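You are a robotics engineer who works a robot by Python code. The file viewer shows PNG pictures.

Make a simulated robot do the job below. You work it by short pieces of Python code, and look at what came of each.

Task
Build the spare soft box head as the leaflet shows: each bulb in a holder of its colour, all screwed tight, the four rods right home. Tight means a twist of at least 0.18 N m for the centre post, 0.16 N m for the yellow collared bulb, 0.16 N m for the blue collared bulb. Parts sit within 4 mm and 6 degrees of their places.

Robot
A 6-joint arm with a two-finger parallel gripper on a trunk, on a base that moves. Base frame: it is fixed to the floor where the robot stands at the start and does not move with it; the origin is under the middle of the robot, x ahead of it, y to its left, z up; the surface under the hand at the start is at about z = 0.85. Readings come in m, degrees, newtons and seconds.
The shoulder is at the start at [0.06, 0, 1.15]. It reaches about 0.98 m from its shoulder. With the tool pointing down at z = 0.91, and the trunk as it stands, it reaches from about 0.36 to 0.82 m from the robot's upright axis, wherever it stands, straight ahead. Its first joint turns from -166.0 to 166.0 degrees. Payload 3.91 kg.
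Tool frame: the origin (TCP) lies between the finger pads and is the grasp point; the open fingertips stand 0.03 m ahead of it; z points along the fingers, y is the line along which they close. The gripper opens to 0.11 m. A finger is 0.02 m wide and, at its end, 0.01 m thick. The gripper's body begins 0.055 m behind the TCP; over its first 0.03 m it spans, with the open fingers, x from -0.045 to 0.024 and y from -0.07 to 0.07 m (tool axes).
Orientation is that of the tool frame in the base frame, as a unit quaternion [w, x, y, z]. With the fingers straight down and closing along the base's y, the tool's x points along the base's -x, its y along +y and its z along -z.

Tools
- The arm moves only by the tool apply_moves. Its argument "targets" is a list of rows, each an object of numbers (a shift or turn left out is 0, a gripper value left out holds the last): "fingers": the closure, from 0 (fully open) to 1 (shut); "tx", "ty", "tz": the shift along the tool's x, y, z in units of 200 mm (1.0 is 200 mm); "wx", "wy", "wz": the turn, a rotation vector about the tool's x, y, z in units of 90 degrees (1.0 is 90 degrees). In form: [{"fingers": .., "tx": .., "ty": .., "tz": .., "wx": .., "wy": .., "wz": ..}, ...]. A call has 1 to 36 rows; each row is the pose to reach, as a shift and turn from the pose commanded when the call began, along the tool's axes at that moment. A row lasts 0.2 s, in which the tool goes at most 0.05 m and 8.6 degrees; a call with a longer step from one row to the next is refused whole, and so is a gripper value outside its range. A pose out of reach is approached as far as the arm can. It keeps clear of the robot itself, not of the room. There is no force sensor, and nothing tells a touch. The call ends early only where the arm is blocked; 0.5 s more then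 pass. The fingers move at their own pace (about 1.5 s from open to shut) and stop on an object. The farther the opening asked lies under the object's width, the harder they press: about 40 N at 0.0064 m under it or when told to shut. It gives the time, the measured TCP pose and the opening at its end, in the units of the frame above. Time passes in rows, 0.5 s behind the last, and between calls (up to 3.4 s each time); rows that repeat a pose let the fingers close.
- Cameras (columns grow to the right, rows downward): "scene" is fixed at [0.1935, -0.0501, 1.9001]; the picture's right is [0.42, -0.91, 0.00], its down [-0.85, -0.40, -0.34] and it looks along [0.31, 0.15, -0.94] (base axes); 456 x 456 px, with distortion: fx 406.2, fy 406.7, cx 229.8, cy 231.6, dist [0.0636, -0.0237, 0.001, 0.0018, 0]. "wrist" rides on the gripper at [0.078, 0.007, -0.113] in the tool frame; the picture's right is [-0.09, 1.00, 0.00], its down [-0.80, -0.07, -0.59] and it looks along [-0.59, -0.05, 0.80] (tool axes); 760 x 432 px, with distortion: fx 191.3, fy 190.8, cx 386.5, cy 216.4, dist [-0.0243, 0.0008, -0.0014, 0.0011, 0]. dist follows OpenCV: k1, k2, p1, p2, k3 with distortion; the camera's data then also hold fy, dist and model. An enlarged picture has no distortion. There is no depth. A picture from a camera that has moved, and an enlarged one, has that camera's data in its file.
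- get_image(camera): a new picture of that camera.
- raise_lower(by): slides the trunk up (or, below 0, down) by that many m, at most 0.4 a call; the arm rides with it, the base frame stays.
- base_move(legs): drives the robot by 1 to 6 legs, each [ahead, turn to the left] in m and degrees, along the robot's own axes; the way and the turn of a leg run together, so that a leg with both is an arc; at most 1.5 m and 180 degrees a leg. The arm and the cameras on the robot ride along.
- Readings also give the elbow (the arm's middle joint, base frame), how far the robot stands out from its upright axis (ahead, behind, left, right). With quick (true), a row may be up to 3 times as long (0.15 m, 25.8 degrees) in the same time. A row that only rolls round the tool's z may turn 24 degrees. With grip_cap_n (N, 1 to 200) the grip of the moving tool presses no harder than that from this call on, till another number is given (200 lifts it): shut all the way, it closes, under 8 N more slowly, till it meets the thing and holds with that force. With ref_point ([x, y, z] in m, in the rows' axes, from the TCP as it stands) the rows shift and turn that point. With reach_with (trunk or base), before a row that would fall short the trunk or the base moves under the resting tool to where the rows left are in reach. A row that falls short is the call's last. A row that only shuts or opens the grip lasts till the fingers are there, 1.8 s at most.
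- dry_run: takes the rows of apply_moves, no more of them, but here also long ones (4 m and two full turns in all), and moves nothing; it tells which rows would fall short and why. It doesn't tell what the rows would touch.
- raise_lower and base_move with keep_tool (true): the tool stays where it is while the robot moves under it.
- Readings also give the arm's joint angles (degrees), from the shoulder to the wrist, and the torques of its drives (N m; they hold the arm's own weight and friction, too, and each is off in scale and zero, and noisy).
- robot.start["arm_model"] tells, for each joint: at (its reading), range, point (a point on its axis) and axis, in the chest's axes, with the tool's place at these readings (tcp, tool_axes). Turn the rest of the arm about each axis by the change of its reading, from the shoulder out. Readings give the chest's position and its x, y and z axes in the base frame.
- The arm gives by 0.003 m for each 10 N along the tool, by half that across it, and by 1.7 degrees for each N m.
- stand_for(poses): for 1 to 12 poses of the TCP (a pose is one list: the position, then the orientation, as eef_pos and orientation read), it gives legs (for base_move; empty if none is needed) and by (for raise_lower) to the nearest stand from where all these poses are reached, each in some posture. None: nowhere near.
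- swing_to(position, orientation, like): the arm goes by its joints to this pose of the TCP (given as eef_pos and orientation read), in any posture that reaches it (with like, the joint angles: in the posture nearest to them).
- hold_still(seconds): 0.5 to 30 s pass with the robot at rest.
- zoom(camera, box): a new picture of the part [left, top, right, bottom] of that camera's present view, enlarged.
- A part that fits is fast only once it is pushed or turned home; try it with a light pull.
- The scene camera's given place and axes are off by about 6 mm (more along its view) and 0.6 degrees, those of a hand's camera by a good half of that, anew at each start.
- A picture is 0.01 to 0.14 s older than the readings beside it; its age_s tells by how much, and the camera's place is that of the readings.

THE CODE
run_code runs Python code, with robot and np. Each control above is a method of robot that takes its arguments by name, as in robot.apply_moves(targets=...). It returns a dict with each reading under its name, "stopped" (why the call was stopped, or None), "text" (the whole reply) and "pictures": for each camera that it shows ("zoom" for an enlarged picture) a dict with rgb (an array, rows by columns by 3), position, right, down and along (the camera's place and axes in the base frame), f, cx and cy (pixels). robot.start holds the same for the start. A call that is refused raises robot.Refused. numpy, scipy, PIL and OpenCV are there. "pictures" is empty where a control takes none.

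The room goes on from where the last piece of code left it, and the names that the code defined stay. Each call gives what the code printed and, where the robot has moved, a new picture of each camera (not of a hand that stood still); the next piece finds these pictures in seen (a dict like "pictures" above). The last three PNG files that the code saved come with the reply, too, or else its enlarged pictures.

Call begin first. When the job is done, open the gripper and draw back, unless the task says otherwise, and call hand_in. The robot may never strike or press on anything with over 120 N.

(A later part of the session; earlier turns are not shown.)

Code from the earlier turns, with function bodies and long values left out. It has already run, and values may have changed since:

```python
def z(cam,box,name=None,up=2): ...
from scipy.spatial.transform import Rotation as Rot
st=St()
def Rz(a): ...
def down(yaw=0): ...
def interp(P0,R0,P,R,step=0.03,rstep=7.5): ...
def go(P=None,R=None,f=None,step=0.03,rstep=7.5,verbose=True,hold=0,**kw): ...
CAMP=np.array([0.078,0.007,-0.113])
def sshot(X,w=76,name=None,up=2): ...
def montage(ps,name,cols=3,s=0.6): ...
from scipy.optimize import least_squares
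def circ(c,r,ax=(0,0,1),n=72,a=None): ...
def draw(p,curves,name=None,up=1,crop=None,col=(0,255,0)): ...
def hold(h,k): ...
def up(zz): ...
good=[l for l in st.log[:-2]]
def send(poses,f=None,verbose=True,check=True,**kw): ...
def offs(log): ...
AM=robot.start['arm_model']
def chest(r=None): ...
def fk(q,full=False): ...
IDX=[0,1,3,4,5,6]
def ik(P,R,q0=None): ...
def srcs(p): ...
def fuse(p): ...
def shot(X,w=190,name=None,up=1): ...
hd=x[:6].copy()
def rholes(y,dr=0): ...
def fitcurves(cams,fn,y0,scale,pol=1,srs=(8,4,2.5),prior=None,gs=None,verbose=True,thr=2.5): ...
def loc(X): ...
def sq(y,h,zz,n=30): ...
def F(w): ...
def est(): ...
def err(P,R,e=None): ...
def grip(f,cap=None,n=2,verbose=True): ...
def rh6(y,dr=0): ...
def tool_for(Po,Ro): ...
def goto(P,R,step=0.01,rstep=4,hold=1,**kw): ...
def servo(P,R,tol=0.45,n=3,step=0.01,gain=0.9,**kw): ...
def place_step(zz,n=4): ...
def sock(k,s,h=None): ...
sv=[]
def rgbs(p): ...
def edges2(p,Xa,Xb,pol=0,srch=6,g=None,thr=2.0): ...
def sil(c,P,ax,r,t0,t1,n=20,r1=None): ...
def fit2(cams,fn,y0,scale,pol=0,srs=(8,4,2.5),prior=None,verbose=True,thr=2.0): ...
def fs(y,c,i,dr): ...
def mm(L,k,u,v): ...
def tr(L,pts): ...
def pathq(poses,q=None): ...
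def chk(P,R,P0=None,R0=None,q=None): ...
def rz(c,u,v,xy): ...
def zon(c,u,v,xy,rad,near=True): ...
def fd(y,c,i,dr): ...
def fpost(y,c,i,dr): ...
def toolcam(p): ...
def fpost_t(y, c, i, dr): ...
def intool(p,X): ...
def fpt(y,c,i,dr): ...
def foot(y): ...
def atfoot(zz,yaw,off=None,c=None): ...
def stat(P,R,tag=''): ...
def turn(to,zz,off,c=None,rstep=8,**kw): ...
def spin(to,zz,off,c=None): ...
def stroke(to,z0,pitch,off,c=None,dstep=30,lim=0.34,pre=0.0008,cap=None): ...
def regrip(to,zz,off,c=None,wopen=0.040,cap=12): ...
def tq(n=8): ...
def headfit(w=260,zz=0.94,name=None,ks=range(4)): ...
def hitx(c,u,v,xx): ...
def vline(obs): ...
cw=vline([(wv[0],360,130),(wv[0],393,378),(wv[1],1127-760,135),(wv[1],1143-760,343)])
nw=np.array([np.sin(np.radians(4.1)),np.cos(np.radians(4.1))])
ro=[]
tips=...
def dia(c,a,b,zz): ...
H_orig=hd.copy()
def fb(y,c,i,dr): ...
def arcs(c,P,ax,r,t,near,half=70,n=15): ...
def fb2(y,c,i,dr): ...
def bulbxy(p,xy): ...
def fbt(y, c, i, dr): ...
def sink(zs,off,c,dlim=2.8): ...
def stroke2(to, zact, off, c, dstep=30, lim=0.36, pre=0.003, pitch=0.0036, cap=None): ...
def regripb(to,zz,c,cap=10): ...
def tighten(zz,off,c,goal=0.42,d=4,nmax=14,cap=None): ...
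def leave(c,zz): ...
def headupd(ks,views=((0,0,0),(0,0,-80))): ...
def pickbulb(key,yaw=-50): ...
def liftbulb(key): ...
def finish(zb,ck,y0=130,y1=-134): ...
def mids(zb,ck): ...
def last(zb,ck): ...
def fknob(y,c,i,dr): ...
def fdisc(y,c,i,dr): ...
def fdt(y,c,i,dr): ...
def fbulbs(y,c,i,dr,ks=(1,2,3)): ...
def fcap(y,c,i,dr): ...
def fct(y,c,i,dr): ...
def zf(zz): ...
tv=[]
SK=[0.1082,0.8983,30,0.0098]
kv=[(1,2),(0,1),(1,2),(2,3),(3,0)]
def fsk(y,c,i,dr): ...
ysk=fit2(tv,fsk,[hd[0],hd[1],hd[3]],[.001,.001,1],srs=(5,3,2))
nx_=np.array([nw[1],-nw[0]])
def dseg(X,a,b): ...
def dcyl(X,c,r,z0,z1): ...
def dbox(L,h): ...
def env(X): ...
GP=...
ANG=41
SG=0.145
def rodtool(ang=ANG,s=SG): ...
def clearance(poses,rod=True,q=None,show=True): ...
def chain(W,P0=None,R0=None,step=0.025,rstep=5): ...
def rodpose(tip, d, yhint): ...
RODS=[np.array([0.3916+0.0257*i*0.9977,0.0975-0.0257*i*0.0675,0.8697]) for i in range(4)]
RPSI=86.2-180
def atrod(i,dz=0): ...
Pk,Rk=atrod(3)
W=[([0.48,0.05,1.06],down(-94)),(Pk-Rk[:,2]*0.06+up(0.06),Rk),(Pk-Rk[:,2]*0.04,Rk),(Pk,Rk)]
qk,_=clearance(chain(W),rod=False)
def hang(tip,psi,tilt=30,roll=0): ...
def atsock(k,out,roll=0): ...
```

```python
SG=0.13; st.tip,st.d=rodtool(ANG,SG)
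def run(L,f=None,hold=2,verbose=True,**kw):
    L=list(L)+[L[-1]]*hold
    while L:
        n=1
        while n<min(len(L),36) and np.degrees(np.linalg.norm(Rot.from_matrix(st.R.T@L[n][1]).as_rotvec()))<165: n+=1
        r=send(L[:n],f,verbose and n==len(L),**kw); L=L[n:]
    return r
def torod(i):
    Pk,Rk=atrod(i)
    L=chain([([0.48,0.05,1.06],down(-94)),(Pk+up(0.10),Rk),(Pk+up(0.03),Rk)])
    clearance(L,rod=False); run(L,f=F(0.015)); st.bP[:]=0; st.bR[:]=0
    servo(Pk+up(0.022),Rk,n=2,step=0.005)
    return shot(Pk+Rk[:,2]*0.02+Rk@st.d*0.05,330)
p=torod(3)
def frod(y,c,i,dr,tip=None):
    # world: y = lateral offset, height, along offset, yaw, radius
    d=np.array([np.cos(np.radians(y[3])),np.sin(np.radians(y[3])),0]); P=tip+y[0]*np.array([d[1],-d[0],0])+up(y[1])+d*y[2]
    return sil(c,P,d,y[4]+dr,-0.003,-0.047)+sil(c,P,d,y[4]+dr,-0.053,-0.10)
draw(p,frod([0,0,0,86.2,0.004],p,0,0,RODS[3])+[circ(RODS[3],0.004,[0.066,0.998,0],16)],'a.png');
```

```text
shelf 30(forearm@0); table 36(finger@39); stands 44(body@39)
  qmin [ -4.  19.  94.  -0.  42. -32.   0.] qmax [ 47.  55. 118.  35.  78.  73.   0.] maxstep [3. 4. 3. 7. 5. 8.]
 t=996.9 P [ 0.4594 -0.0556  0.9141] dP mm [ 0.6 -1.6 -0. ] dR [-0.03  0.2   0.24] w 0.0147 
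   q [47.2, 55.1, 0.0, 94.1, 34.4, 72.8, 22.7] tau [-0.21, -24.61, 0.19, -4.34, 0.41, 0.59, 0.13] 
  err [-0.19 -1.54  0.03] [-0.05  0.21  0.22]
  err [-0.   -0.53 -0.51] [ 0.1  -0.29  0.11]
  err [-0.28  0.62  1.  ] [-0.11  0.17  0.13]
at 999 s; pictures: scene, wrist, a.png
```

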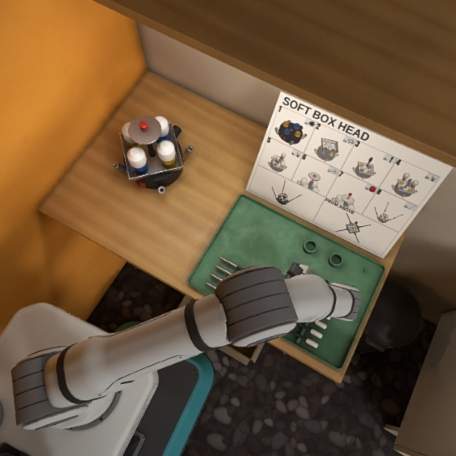

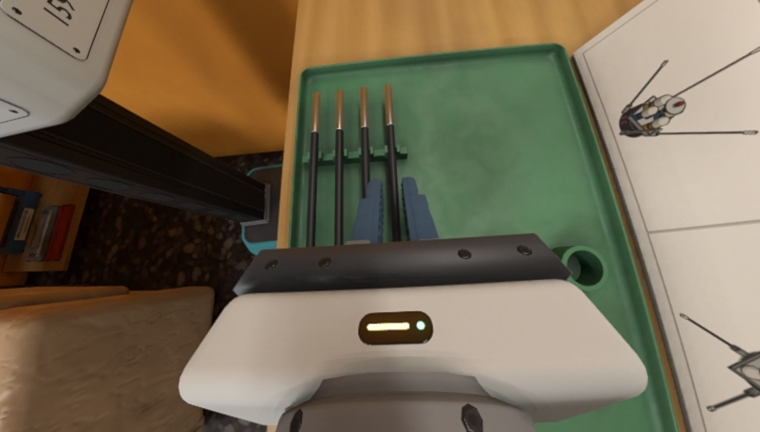

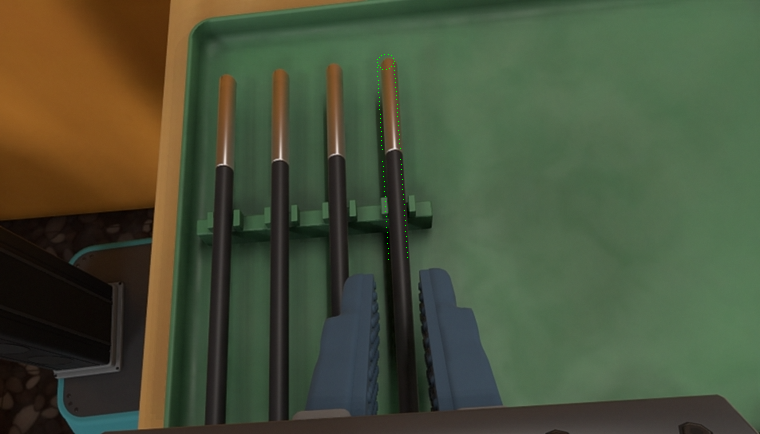

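```python
pr=shot(st.P+st.R[:,2]*0.02+st.R@st.d*0.03,200)
GRN=np.array([-0.6,0.8,0.])
def frods(y,c,i,dr):
    d=np.array([np.cos(np.radians(y[2])),np.sin(np.radians(y[2])),0]); n=np.array([d[1],-d[0],0]); o=[]
    for j in range(4):
        P=RODS[0]*[1,1,0]+n*(y[0]+j*y[4])+up(y[1])
        seg=[(-0.052,-0.062),(-0.085,-0.12)] if i in(0,1,4,5) else [(-0.20,-0.26),(-0.21,-0.255)]
        for a,b in seg: o+=sil(c,P,d,y[3]+dr,a,b,n=10)
    return o
yro=fit2(ro+[p,pr],frods,[0,0.8697,86.2,0.0038,0.0257],[.001,.001,.3,.001,.001],pol=GRN,srs=(7,4,2.5),thr=1.5)
montage([draw(c,frods(yro,c,i,0)) for i,c in enumerate(ro+[p,pr]) if i in (0,2,4,5)],'a.png',2,1)
```

```text
fit [-0.0004  0.8674 86.1547  0.0039  0.0261] rms 0.25 n 845
at 999 s; pictures: a.png
```

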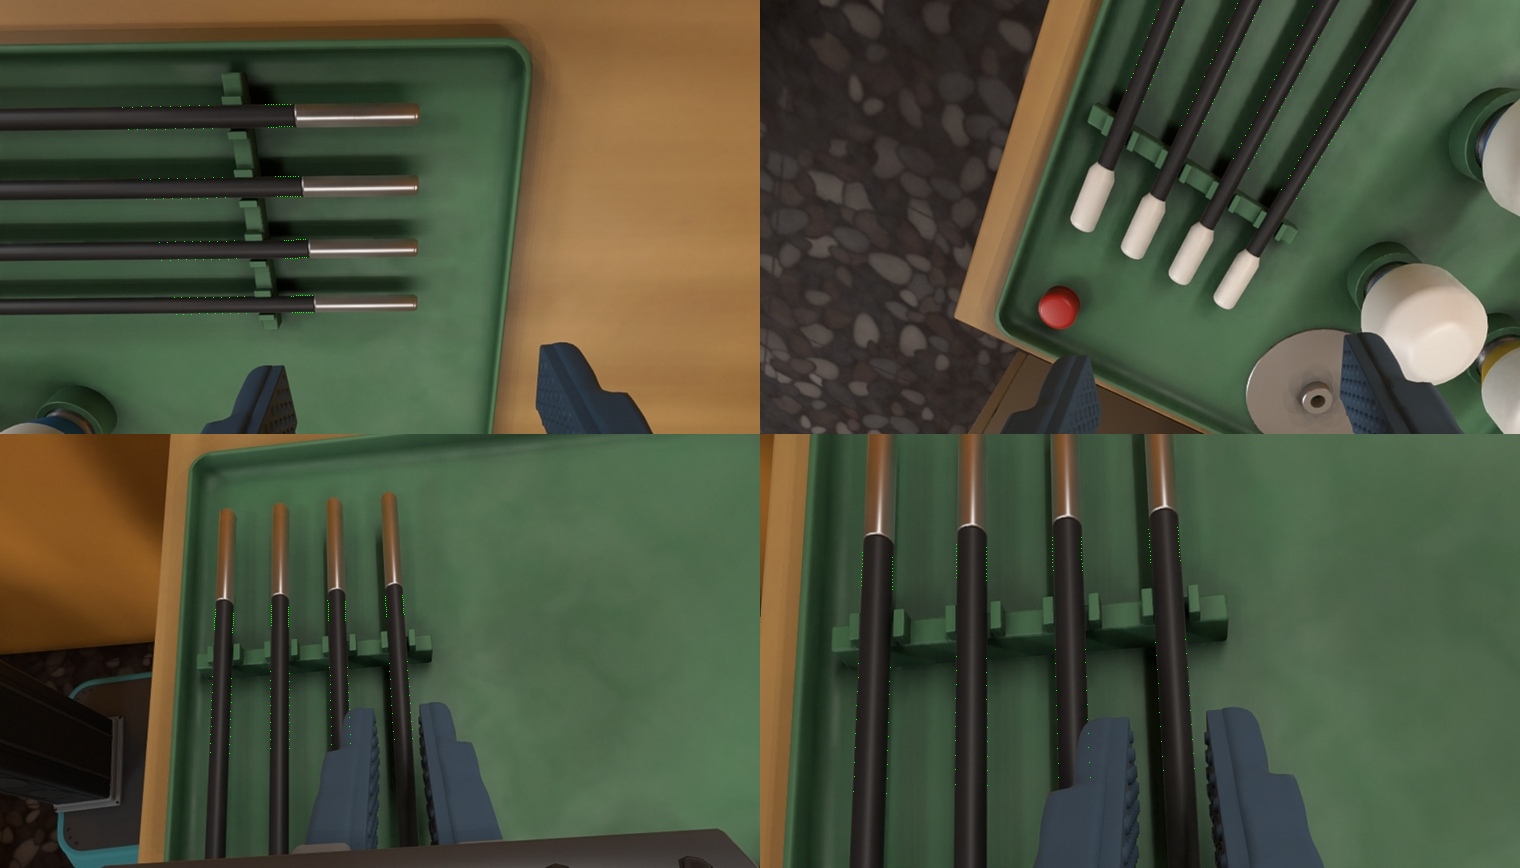

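```python
dR=np.array([np.cos(np.radians(yro[2])),np.sin(np.radians(yro[2])),0]); nR=np.array([dR[1],-dR[0],0])
R00=RODS[0].copy(); RODS=[R00*[1,1,0]+nR*(yro[0]+j*yro[4])+up(yro[1]) for j in range(4)]; RPSI=yro[2]-180
def rodtool(ang=ANG,s=SG):
    d=np.array([np.sin(np.radians(ang)),0,np.cos(np.radians(ang))]); g=np.array([0,0,0.024]); return g+d*s,d
def frt(y,c,i,dr):
    # tool frame: y = lateral at tip, lateral at grip, in-plane at tip, in-plane at grip, along
    t0,d0=st.nom; m=np.cross([0,1,0],d0); ey=np.array([0,1.,0])
    T=t0+ey*y[0]+m*y[2]+d0*y[4]; Gp=t0-d0*SG+ey*y[1]+m*y[3]; d=(T-Gp)/np.linalg.norm(T-Gp)
    if dr is None: return T,d
    return sil(c,T,d,0.0039+dr,-0.004,-0.046)+sil(c,T,d,0.0039+dr,-0.054,-0.105)+[arcs(c,T,d,0.0039+dr,-0.0006,True,55,9),arcs(c,T,d,0.0039,-0.05-dr,True,45,7)]
def graprod(i):
    st.tip,st.d=rodtool(ANG,SG); Pk,Rk=atrod(i); st.bR*=0.5
    servo(Pk+up(0.012),Rk,n=1,step=0.004)
    goto(Pk+up(0.004),Rk,step=0.003,verbose=False); e,w,t=stat(Pk+up(0.004),Rk); st.bP+=e/1000*0.5
    goto(Pk,Rk,step=0.002,verbose=False); stat(Pk,Rk)
    p0=shot(Pk+Rk@(st.tip-st.d*0.06),260)
    grip(1.0,cap=200,n=3)
    p1=shot(Pk+Rk@(st.tip-st.d*0.06),260)
    st.nom=(intool(p1,RODS[i]),p1['cR'].T@dR); print('in tool',st.nom,'nominal',st.tip,st.d)
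    go(st.P+up(0.02),step=0.004,hold=1,verbose=False); go(st.P+up(0.05),step=0.012,hold=2)
    p2=shot(st.P+st.R@(st.tip-st.d*0.06),260)
    return p0,p1,p2
p0,p1,p2=graprod(3)
def fitrod(p,srs=(6,3,2)):
    y=fit2([toolcam(p)],frt,np.zeros(5),[.001]*5,pol=0,srs=srs,prior=[.003,.002,.003,.0004,.0005]); print(np.round(y*1000,2)); return y
ya=fitrod(p1); yb=fitrod(p2)
montage([draw(toolcam(q),frt(y,toolcam(q),0,0)) for q,y in ((p1,ya),(p2,yb))]+[p0],'a.png',2,1)
```

```text
err [-1.3   0.13 -0.57] [-0.05  0.21  0.13]
  err [-0.37  0.71 -0.83] [-0.11  0.18  0.18]
 err [0.7 1.2 0.9] [-0.02  0.21  0.14] tau [-0.28, -24.7, -4.54, 0.37, 0.65, 0.16] q7 21.7 w 0.0147
 err [-0.   0.8 -0.8] [-0.09  0.17  0.17] tau [-0.15, -24.68, -4.42, 0.43, 0.64, 0.12] q7 21.4 w 0.0147
 t=1003.4 P [ 0.4593 -0.0543  0.882 ] dP mm [-0.7  0.7 -1.3] dR [ 0.15 -0.16  0.25] w 0.007 
   q [47.2, 58.9, 0.0, 92.8, 35.2, 70.9, 20.9] tau [0.15, -25.22, 0.23, -4.21, 0.27, 0.77, 0.15] 
in tool (array([ 0.0855, -0.    ,  0.1207]), array([0.654 , 0.0025, 0.7565])) nominal [0.0853 0.     0.1221] [0.6561 0.     0.7547]
 t=1006.2 P [ 0.4586 -0.0553  0.9519] dP mm [-1.4 -0.3 -1.4] dR [ 0.2  -0.12  0.36] w 0.007 
   q [47.3, 50.9, 0.0, 95.4, 34.2, 75.4, 24.1] tau [0.19, -23.72, 0.36, -5.08, 0.44, 0.82, 0.1] 
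fit [0.0001 0.     0.0009 0.0001 0.0003] rms 0.23 n 97
[0.12 0.04 0.93 0.15 0.32]
fit [-0.      0.0001  0.0009  0.0001  0.0003] rms 0.18 n 101
[-0.03  0.12  0.95  0.13  0.34]
at 1006 s; pictures: scene, wrist, a.png
```

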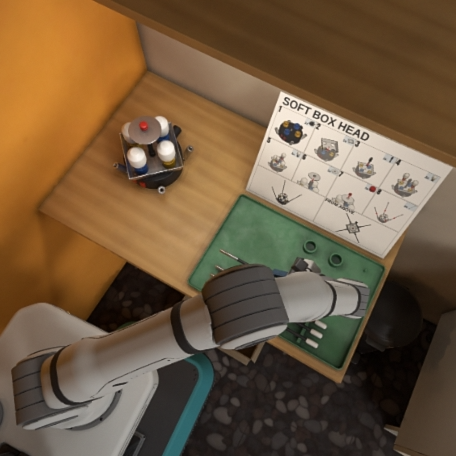

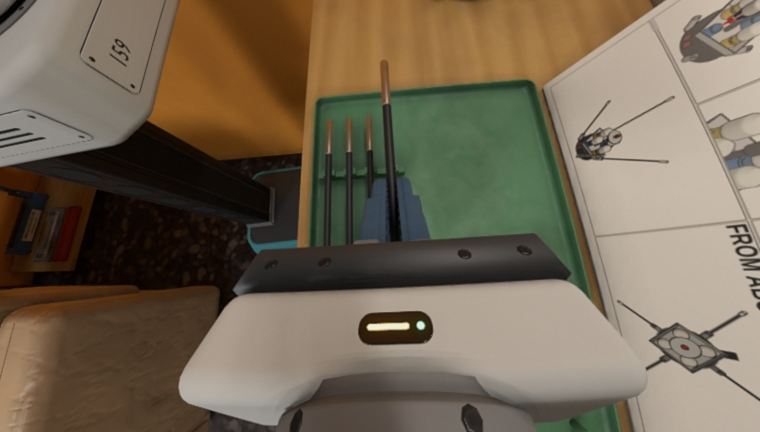

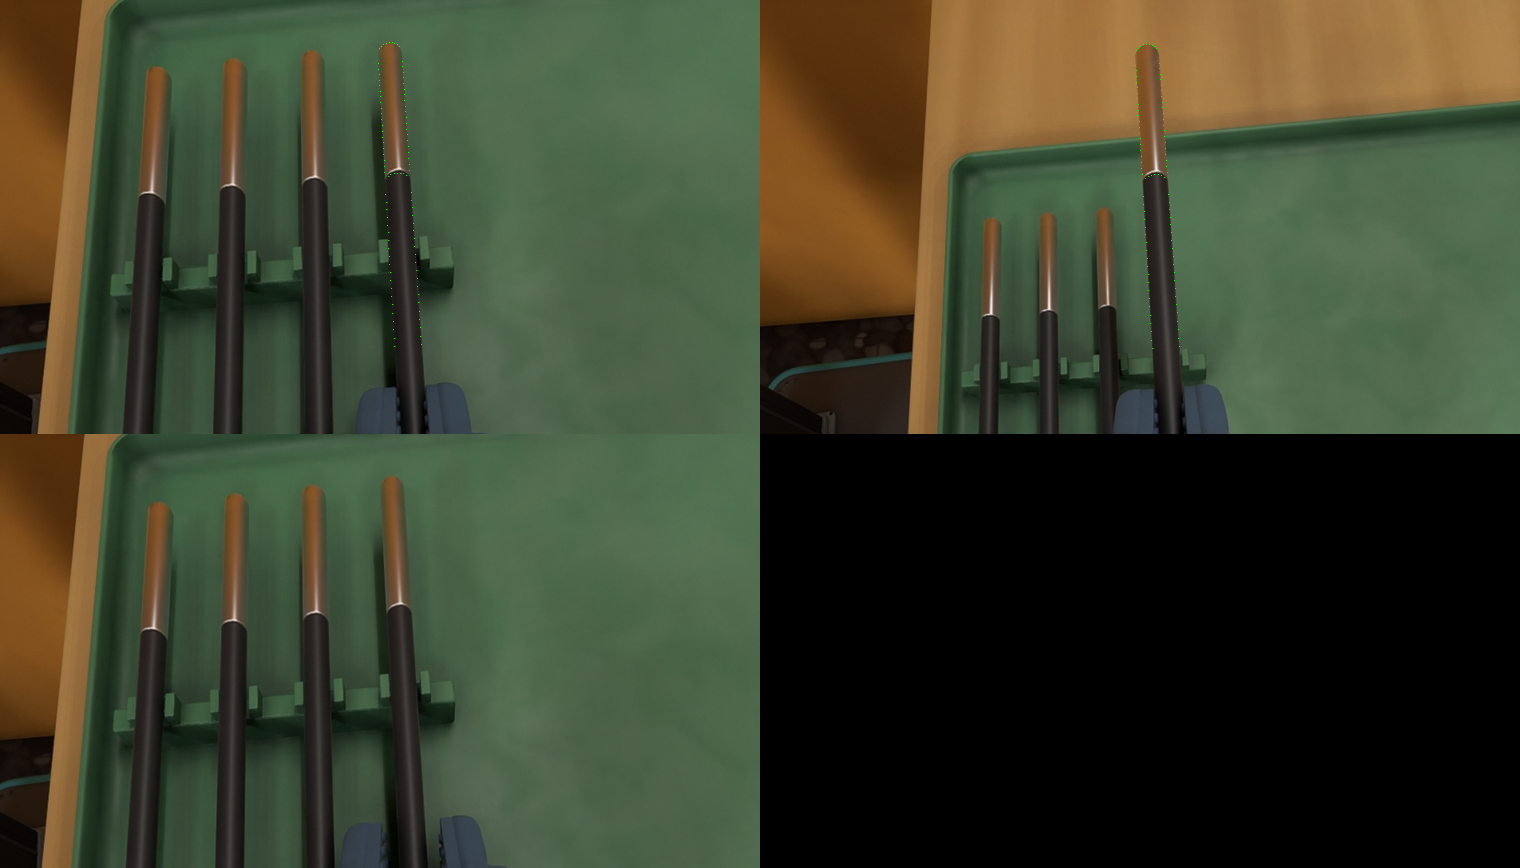

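```python
def setrod(y):
    y=y.copy(); m=np.cross([0,1,0],st.nom[1]); T,d=frt(y,None,0,None)
    v=T-(CAMP+st.mount[:3]); v/=np.linalg.norm(v); T2=T-v*(0.5*(y[2]-ya[2]*0)*0+0.5*ya[2])/(v@m)
    Gp=T-d*SG; st.tip=T2; st.d=(T2-Gp)/np.linalg.norm(T2-Gp); print('tip',st.tip,st.d)
setrod(yb)
def pol(r,az,zz): return np.array([hd[0]+r*np.cos(np.radians(az)),hd[1]+r*np.sin(np.radians(az)),zz])
lift=[hang([0.50,0.10,0.97],-94,75),hang([0.56,0.16,0.95],-94,30)]
W0_=lift+[hang(pol(0.115,-90,0.95),-80,26),hang(pol(0.112,-49,0.945),-45,24),hang(pol(0.115,-20,0.945),-15,22),hang(pol(0.118,0,0.945),5,22),hang(pol(0.113,20,0.935),25,24,5),hang(pol(0.113,41,0.915),41,28,10),atsock(0,0.008,10)]
L=chain(W0_); q,b=clearance(L); print(q,len(L))
```

```text
tip [ 0.0864 -0.      0.1211] [0.6561 0.0013 0.7547]
  wall 13(rod@49); back 36(rod@38); shelf 7(forearm@25); table 48(rod@49); base 26(rod@49); refl 11(rod@37); bulb 29(rod@21)
  qmin [-20.  24.  40. -18.  47. -34.   0.] qmax [ 46.  64. 108.  33.  73.  96.   0.] maxstep [4. 3. 5. 7. 4. 8.]
[-19.7739  63.8322   0.      39.9375  10.6155  69.0859 -32.9432] 50
at 1006 s; pictures: none, as the robot has not moved
```

```python
lift=[hang([0.50,0.10,0.96],-94,75),hang([0.56,0.16,0.925],-94,30)]
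W0_=lift+[hang(pol(0.128,-90,0.925),-80,26),hang(pol(0.122,-49,0.925),-45,24),hang(pol(0.122,-20,0.925),-15,22),hang(pol(0.128,-4,0.93),0,22),hang(pol(0.122,20,0.925),25,24,5),hang(pol(0.114,41,0.915),41,27,10),atsock(0,0.008,10)]
L=chain(W0_,step=0.02); q,b=clearance(L)
assert min(v[0] for v in b.values())>0.011
run(L[:-6]); p=shot(st.P+st.R@st.tip,200); 
run(L[-6:]); st.bP[:]=0; st.bR[:]=0
def tiperr(k,out,e=None):
    Pe,Re=e or est(); T=Pe+Re@st.tip; d=Re@st.d; M,ax=sock(k,SK)
    a=np.radians(hd[3]+45+90*k); tg=np.array([-np.sin(a),np.cos(a),0]); rn=np.cross(tg,ax)
    v=T-M; return np.array([v@rn,v@tg,v@ax])*1000, np.degrees([-d@rn,-d@tg])
def look(k,name='a.png',w=127):
    M,ax=sock(k,SK); p=shot(M,w); T=p['cP']+p['cR']@st.tip; d=p['cR']@st.d
    draw(p,[circ(M-ax*0.0004,SK[3],ax,36),circ(M,0.005,ax,20)]+sil(p,T,d,0.0039,0,-0.04,12)+[circ(T,0.0039,d,16)],name)
    print('tip rel. mouth (out, side, up)',*[np.round(v,2) for v in tiperr(k,0,(p['cP'],p['cR']))]); return p
p=look(0); sshot(sock(0,SK)[0]+up(0.05),90,'b.png');
```

```text
wall 13(rod@50); back 24(rod@38); shelf 20(forearm@25); table 48(rod@50); base 26(rod@50); refl 18(rod@39); bulb 40(rod@23)
  qmin [-20.  26.  40. -19.  44. -35.   0.] qmax [ 46.  64. 109.  33.  73.  97.   0.] maxstep [4. 4. 7. 7. 5. 9.]
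 t=1016.6 P [0.8043 0.4482 1.066 ] dP mm [-1.6 -0.1 -0.1] dR [-0.06  0.02  0.08] w 0.007 
   q [-16.8, 56.3, 0.0, 51.7, 6.9, 56.1, -16.3] tau [-0.02, -29.32, 0.53, -8.84, 0.05, -0.39, 0.19] 
 t=1018.5 P [0.7784 0.4983 1.0417] dP mm [-3.1 -1.   1.2] dR [ 0.02 -0.12  0.18] w 0.007 
   q [-19.8, 62.5, 0.0, 42.5, 10.8, 67.8, -33.3] tau [0.11, -29.61, 0.16, -8.82, 0.17, -0.1, 0.19] 
tip rel. mouth (out, side, up) [-2.77  1.41  6.65] [-0.11  0.08]
at 1018 s; pictures: scene, wrist, a.png, b.png
```

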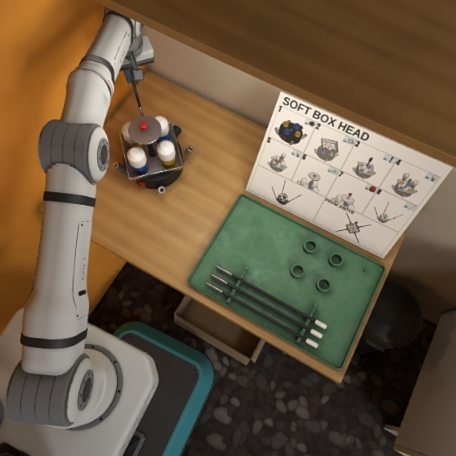

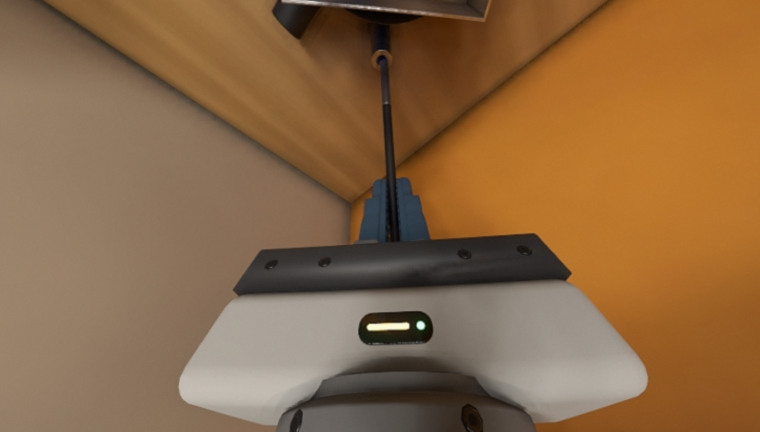

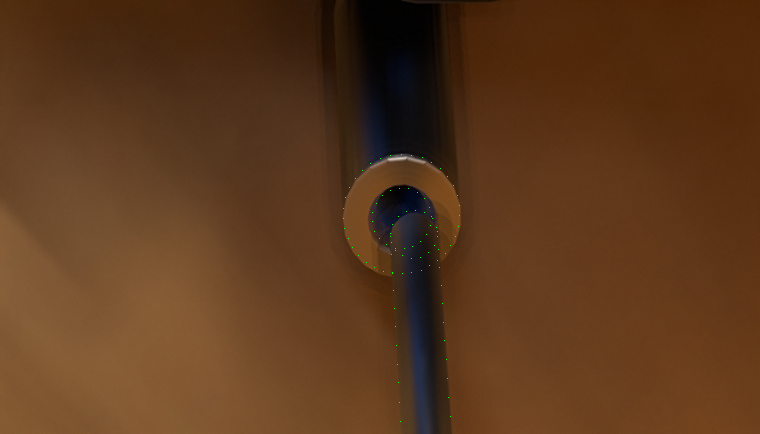

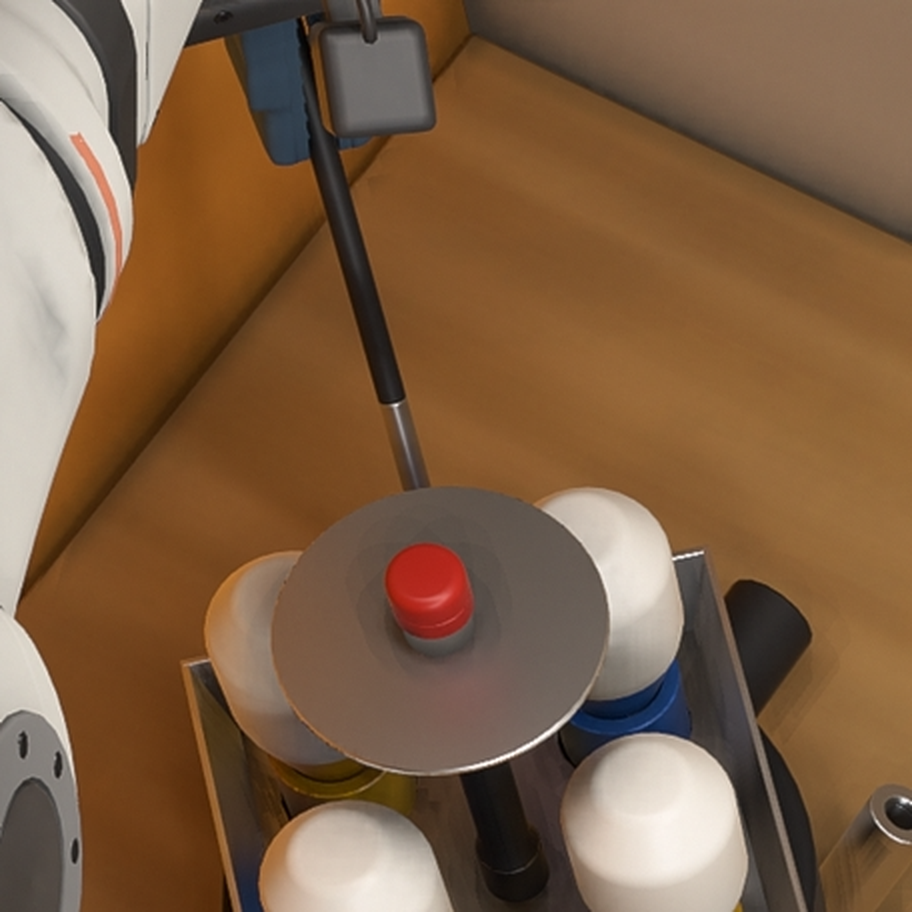

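```python
def axes(q):
    R=np.eye(3);A=[]
    for i in range(7):
        ax=np.array(AM['axis'][i]); A.append(st.chR@R@ax)
        if np.linalg.norm(ax)>0.5: R=R@Rot.from_rotvec(ax/np.linalg.norm(ax)*(q[i]-AM['at'][i]),degrees=True).as_matrix()
    return A
def gfeat(q,i):
    P,R,pts=fk(q,True); A=axes(q); ms={1:[pts[3],pts[4],pts[5],P],3:[pts[4],pts[5],P],4:[P,P+R[:,0]*0.1],5:[P,P+R[:,0]*0.1],0:[],6:[]}[i]
    return np.r_[1,[np.cross(m-pts[i],[0,0,1.])@A[i] for m in ms]]
free=[l[2] for l in good]+[l[2] for l in st.log if (l[2]['grip_width']>0.047 or 0.028<l[2]['grip_width']<0.042 or l[2]['grip_width']<0.016)]
GM={}
for i in IDX:
    X=np.array([gfeat(r['joint angles'],i) for r in free]); y=np.array([r['joint torques'][i] for r in free])
    s=least_squares(lambda c:np.r_[X@c-y,c*1e-3],np.zeros(X.shape[1]),loss='soft_l1',f_scale=0.3); GM[i]=(s.x,np.median(np.abs(X@s.x-y))*1.5+0.02); print(i,s.x,GM[i][1])
def force(r=None,at=None):
    # force that the hand puts on the world, assumed to act at point 'at'
    r=r or st.last; q=r['joint angles']; P,R,pts=fk(q,True); A=axes(q); at=P if at is None else at
    J=np.array([np.cross(A[i],at-pts[i])/GM[i][1] for i in (0,1,3)]); t=np.array([(r['joint torques'][i]-gfeat(q,i)@GM[i][0])/GM[i][1] for i in (0,1,3)])
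    return np.linalg.solve(J,t)
def rodstep(k,out,roll,step=0.002,show=True):
    P,R=atsock(k,out,roll); goto(P,R,step=step,verbose=False); e=est(); te,an=tiperr(k,out,e)
    M,ax=sock(k,SK); a=np.radians(hd[3]+45+90*k); tg=np.array([-np.sin(a),np.cos(a),0]); rn=np.cross(tg,ax); Fv=force()
    Fl=np.array([Fv@rn,Fv@tg,-Fv@ax])
    if show: print('cmd %.1f tip'%(out*1000),np.round(te,1),'ang',np.round(an,2),'F(out,side,in)',np.round(Fl,1),'tau56',st.last['joint torques'][4:])
    return te,Fl,(rn,tg,ax)
def centre(k,roll,out=0.005,n=4):
    for j in range(n):
        te,Fl,(rn,tg,ax)=rodstep(k,out,roll)
        if np.hypot(*te[:2])<0.6: break
        st.bP+=(rn*te[0]+tg*te[1])/1000*(0.5 if j else 0.7)
centre(0,10)
p=look(0)
```

```text
0 [0.1512] 0.2525
1 [-1.1966 43.3642 -5.6813  9.6884 10.5951] 0.46867922766897196
3 [-0.0462  6.7    12.959   7.8334] 0.29301604027212114
4 [0.0042 5.6062 0.2726] 0.07024412308453966
5 [-0.1052  5.519   0.0927] 0.10146388032692076
6 [0.1533] 0.06008499580063721
cmd 5.0 tip [-1.2  2.   3.9] ang [-0.03  0.06] F(out,side,in) [-2.5  1.1 -0. ] tau56 [0.15, -0.26, 0.18]
cmd 5.0 tip [-0.5  0.5  3. ] ang [-0.08  0.07] F(out,side,in) [-0.1 -0.1 -0. ] tau56 [0.23, -0.26, 0.17]
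cmd 5.0 tip [1.6 0.9 3.6] ang [-0.11  0.02] F(out,side,in) [-2.   0.5  0.2] tau56 [0.26, -0.32, 0.13]
cmd 5.0 tip [-0.4  0.2  2.9] ang [-0.09  0.05] F(out,side,in) [ 1.  -0.8 -0.6] tau56 [0.23, -0.18, 0.16]
tip rel. mouth (out, side, up) [-0.4   0.17  2.87] [-0.09  0.05]
at 1021 s; pictures: scene, wrist, a.png
```

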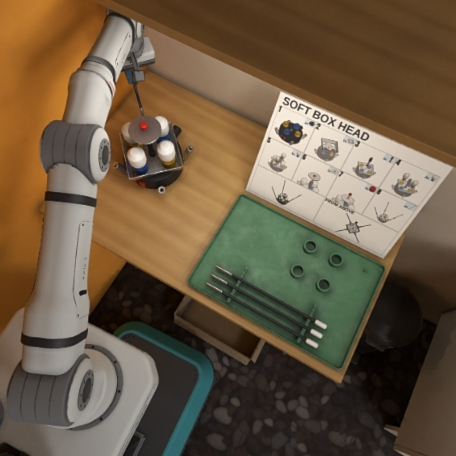

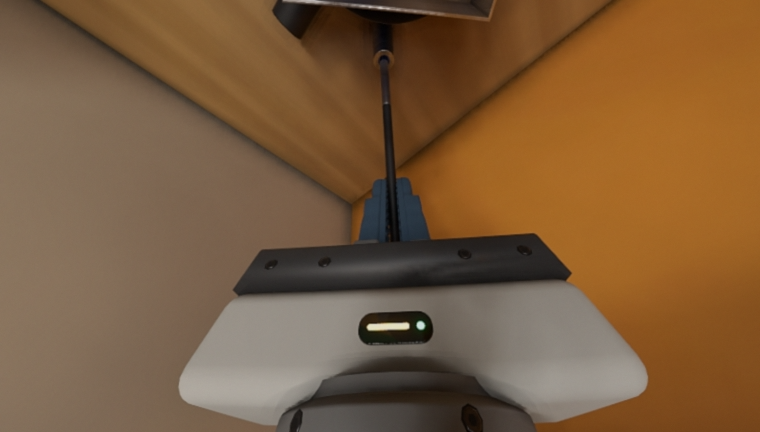

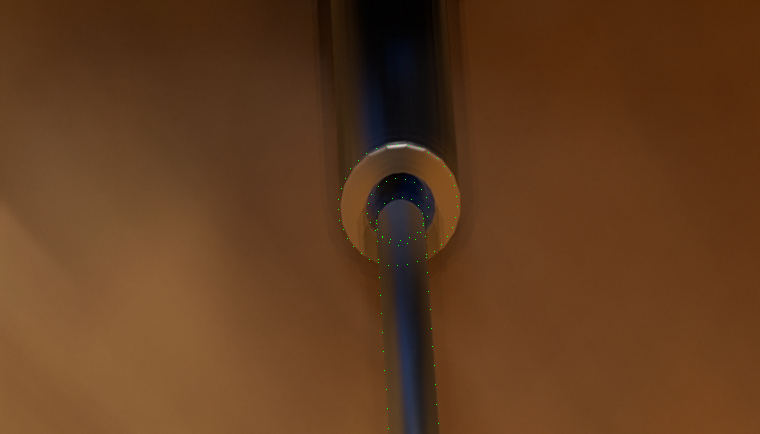

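```python
def feed(k,roll,outs,flim=7):
    for o in outs:
        te,Fl,_=rodstep(k,o,roll)
        if Fl[2]>flim or np.hypot(*Fl[:2])>9: return o,te,Fl
    return o,te,Fl
o,te,Fl=feed(0,10,[0.002,-0.001,-0.004,-0.008,-0.012,-0.016,-0.020])
p=look(0,w=160)
```

```text
cmd 2.0 tip [-0.6 -1.5  0.4] ang [-0.19  0.06] F(out,side,in) [-0.3 -0.4  0. ] tau56 [0.28, -0.25, 0.16]
cmd -1.0 tip [ 0.8 -0.4 -2.9] ang [-0.19 -0.01] F(out,side,in) [-1.6 -0.4  0.3] tau56 [0.07, -0.04, 0.09]
cmd -4.0 tip [ 1.3  0.6 -4.1] ang [-0.27 -0.38] F(out,side,in) [-0.1 -2.1  2.4] tau56 [-0.64, 0.26, 0.06]
cmd -8.0 tip [ 1.  -0.1 -9.6] ang [-0.19 -0.31] F(out,side,in) [-5.4 -1.4  0.9] tau56 [-0.41, 0.02, 0.02]
cmd -12.0 tip [  0.7   0.  -13.9] ang [-0.25 -0.1 ] F(out,side,in) [-4.5  0.1  0.7] tau56 [-0.41, 0.07, 0.14]
cmd -16.0 tip [  1.   -0.1 -17.5] ang [-0.35 -0.34] F(out,side,in) [-1.4 -2.2  0.9] tau56 [-0.56, 0.07, 0.03]
cmd -20.0 tip [  1.6  -0.  -21.2] ang [-0.49 -0.17] F(out,side,in) [-3.5 -0.8  0.6] tau56 [-0.41, 0.25, 0.03]
tip rel. mouth (out, side, up) [  1.56  -0.01 -21.23] [-0.49 -0.17]
at 1026 s; pictures: scene, wrist, a.png
```

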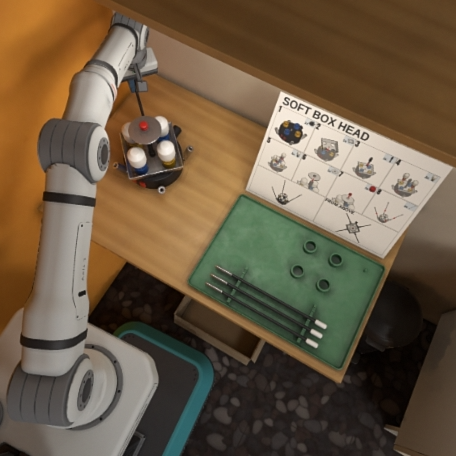

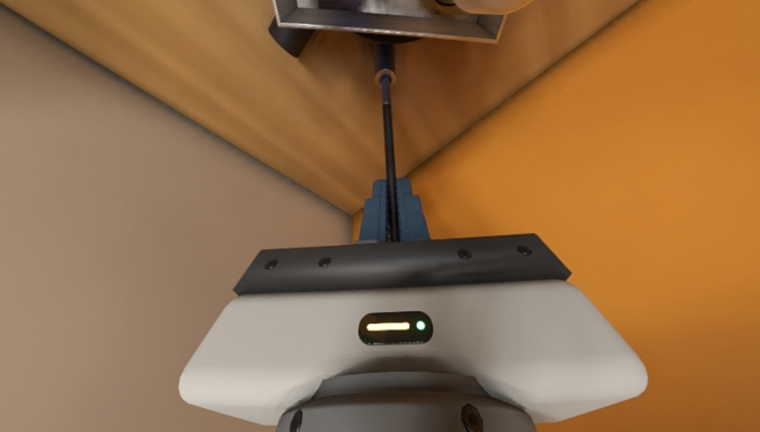

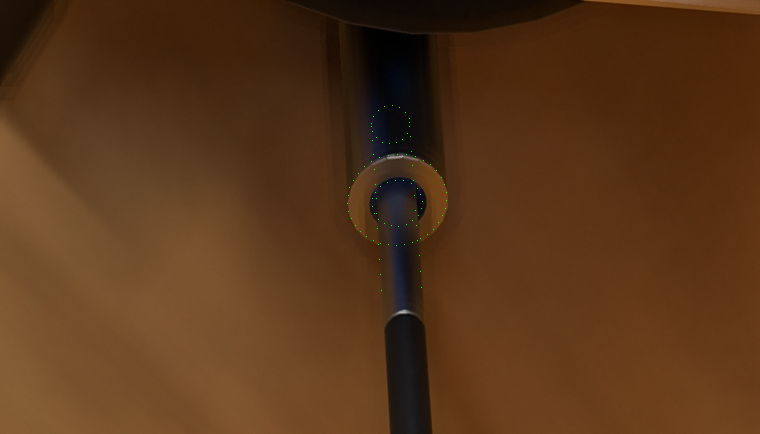

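```python
M,ax=sock(0,SK); a_=np.radians(hd[3]+45); tg=np.array([-np.sin(a_),np.cos(a_),0]); rn=np.cross(tg,ax)
st.bP-=rn*0.0009+tg*0.0005
o,te,Fl=feed(0,10,[-0.023,-0.026,-0.029,-0.032,-0.034,-0.036,-0.038,-0.040,-0.042,-0.044,-0.046,-0.048])
p=look(0,w=160)
```

```text
cmd -23.0 tip [  1.2  -0.4 -24.3] ang [-0.04 -0.04] F(out,side,in) [-3.1 -0.8  0.5] tau56 [-0.08, -0.19, 0.06]
cmd -26.0 tip [  0.8   0.5 -26.5] ang [-0.31 -0.13] F(out,side,in) [-2.  -1.6  0.2] tau56 [-0.13, 0.15, 0.1]
cmd -29.0 tip [  0.7   0.1 -29.6] ang [-0.22 -0.11] F(out,side,in) [-2.9 -0.9  1. ] tau56 [-0.28, 0.06, 0.02]
cmd -32.0 tip [  1.3   0.1 -33.1] ang [-0.24 -0.08] F(out,side,in) [-4.2 -0.7  1. ] tau56 [-0.22, 0.01, 0.06]
cmd -34.0 tip [  1.3   0.5 -35.2] ang [-0.12 -0.04] F(out,side,in) [-3.   0.4 -0.2] tau56 [-0.17, -0.09, 0.14]
cmd -36.0 tip [  1.2   0.3 -37.2] ang [-0.01 -0.12] F(out,side,in) [ 0.9 -1.8  0.2] tau56 [-0.22, -0.06, 0.15]
cmd -38.0 tip [  1.2   0.3 -38.7] ang [-0.04 -0.17] F(out,side,in) [-2.2 -2.4 -0. ] tau56 [-0.27, -0.21, 0.03]
cmd -40.0 tip [  1.2   0.6 -41.3] ang [-0.19 -0.21] F(out,side,in) [-4.2 -1.5  1. ] tau56 [-0.39, -0.09, 0.0]
cmd -42.0 tip [  1.8  -0.3 -41.1] ang [-0.47 -0.15] F(out,side,in) [-5.2 -0.9  4.2] tau56 [-0.67, 0.44, 0.01]
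cmd -44.0 tip [  2.1  -0.3 -41.2] ang [-0.53 -0.17] F(out,side,in) [-1.4 -2.3  5.2] tau56 [-0.89, 0.6, 0.1]
cmd -46.0 tip [  1.8  -0.2 -41.5] ang [-0.73 -0.26] F(out,side,in) [-5.8 -2.2  9.8] tau56 [-1.35, 0.85, -0.03]
tip rel. mouth (out, side, up) [  1.77  -0.17 -41.47] [-0.73 -0.26]
at 1033 s; pictures: scene, wrist, a.png
```

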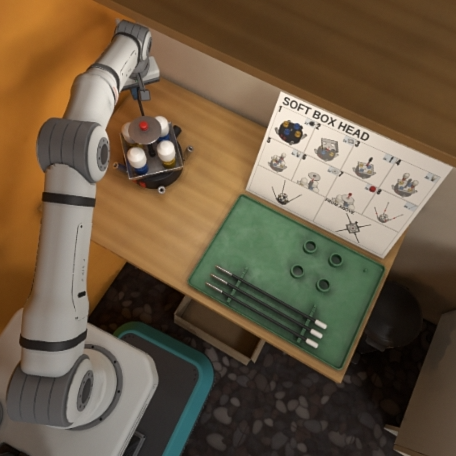

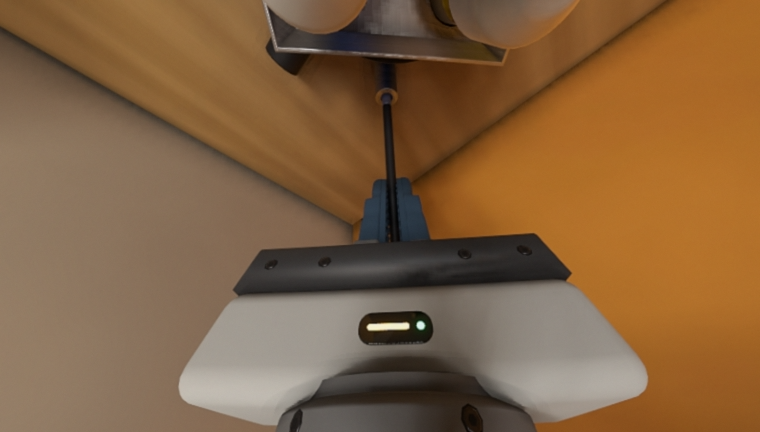

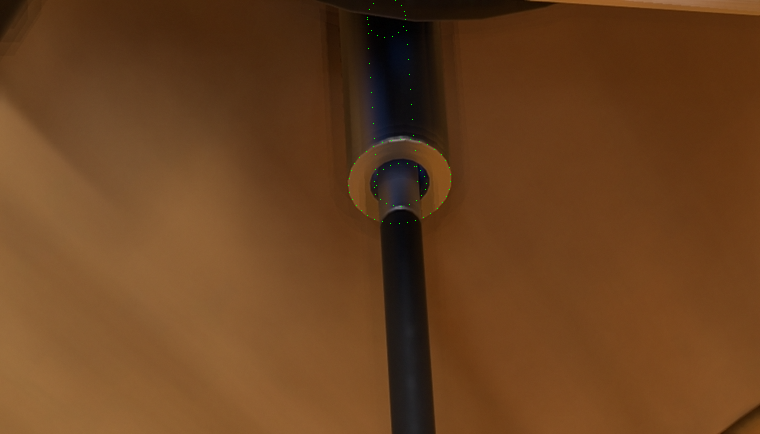

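```python
st.bP-=rn*0.0008+tg*0.0005
for o in [-0.048,-0.050,-0.052,-0.054]:
    te,Fl,_=rodstep(0,o,10)
    if Fl[2]>22 or te[2]<-44: break
p=look(0,w=160)
```

```text
cmd -48.0 tip [  1.8  -0.4 -41.5] ang [-0.72 -0.17] F(out,side,in) [-0.2 -1.7 11.6] tau56 [-1.41, 1.21, 0.07]
cmd -50.0 tip [  1.8  -0.6 -41.6] ang [-0.7  -0.13] F(out,side,in) [ 0.7 -1.5 14.6] tau56 [-1.47, 1.31, 0.04]
cmd -52.0 tip [  1.9   0.4 -41. ] ang [-0.85 -0.2 ] F(out,side,in) [-3.7 -2.  19.4] tau56 [-1.81, 1.53, -0.05]
cmd -54.0 tip [  2.2   0.  -41.2] ang [-1.07 -0.02] F(out,side,in) [ 0.7 -1.5 22.7] tau56 [-1.94, 2.25, 0.07]
tip rel. mouth (out, side, up) [  2.16   0.04 -41.2 ] [-1.07 -0.02]
at 1035 s; pictures: scene, wrist, a.png
```

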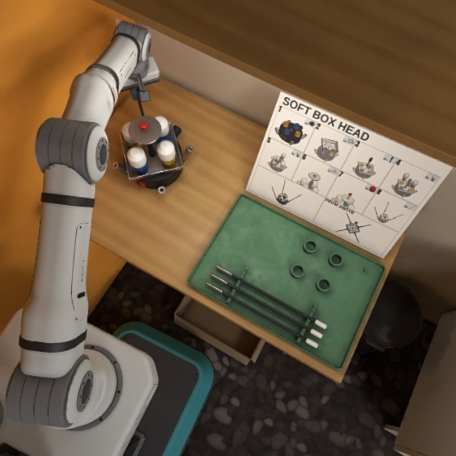

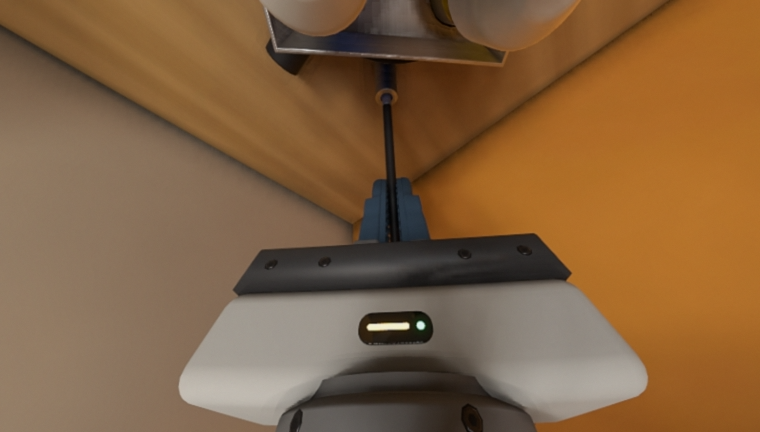

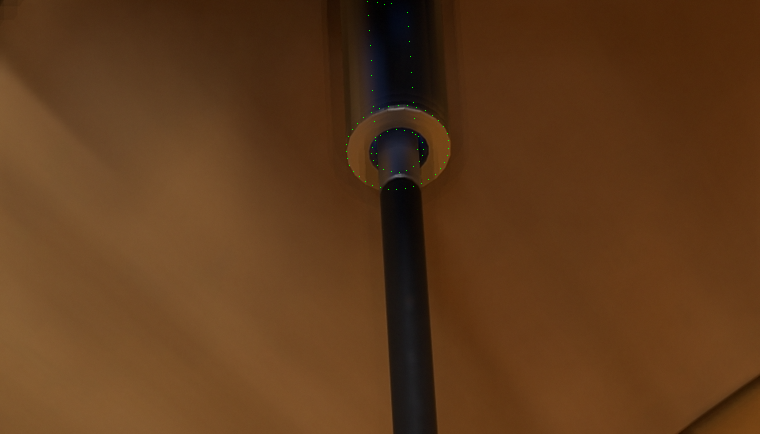

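```python
for o in [-0.046,-0.041,-0.039,-0.0375,-0.036]:
    te,Fl,_=rodstep(0,o,10)
    if Fl[2]<-5: break
p=look(0,w=160)
def ltube(c,k):
    M,ax=sock(k,SK,H_orig); return [circ(M-ax*l,0.0098,ax,40) for l in (0.042,0.047,0.052)]
montage([draw(sv[0],ltube(sv[0],2)),draw(sv[2],ltube(sv[2],3))],'b.png',2,1)
z('scene',[325,203,381,259],'c.png');
```

```text
cmd -46.0 tip [  2.3   0.2 -41.5] ang [-0.54 -0.21] F(out,side,in) [-2.6 -1.4 10. ] tau56 [-1.02, 0.75, -0.04]
cmd -41.0 tip [  1.5   0.5 -40.9] ang [0.13 0.09] F(out,side,in) [-2.2  1.4  0.9] tau56 [0.04, -0.18, 0.16]
cmd -39.0 tip [  1.8   0.2 -40.2] ang [0.24 0.07] F(out,side,in) [ 1.1 -1.   0.2] tau56 [0.23, -0.26, 0.18]
cmd -37.5 tip [  2.1   0.3 -38.1] ang [0.25 0.11] F(out,side,in) [ 1.9  0.1 -0.1] tau56 [0.16, -0.31, 0.14]
cmd -36.0 tip [  1.5   0.6 -36.7] ang [0.12 0.14] F(out,side,in) [-2.3  0.8  0.3] tau56 [0.28, -0.29, 0.13]
tip rel. mouth (out, side, up) [  1.51   0.58 -36.65] [0.12 0.14]
at 1039 s; pictures: scene, wrist, a.png, b.png, c.png
```

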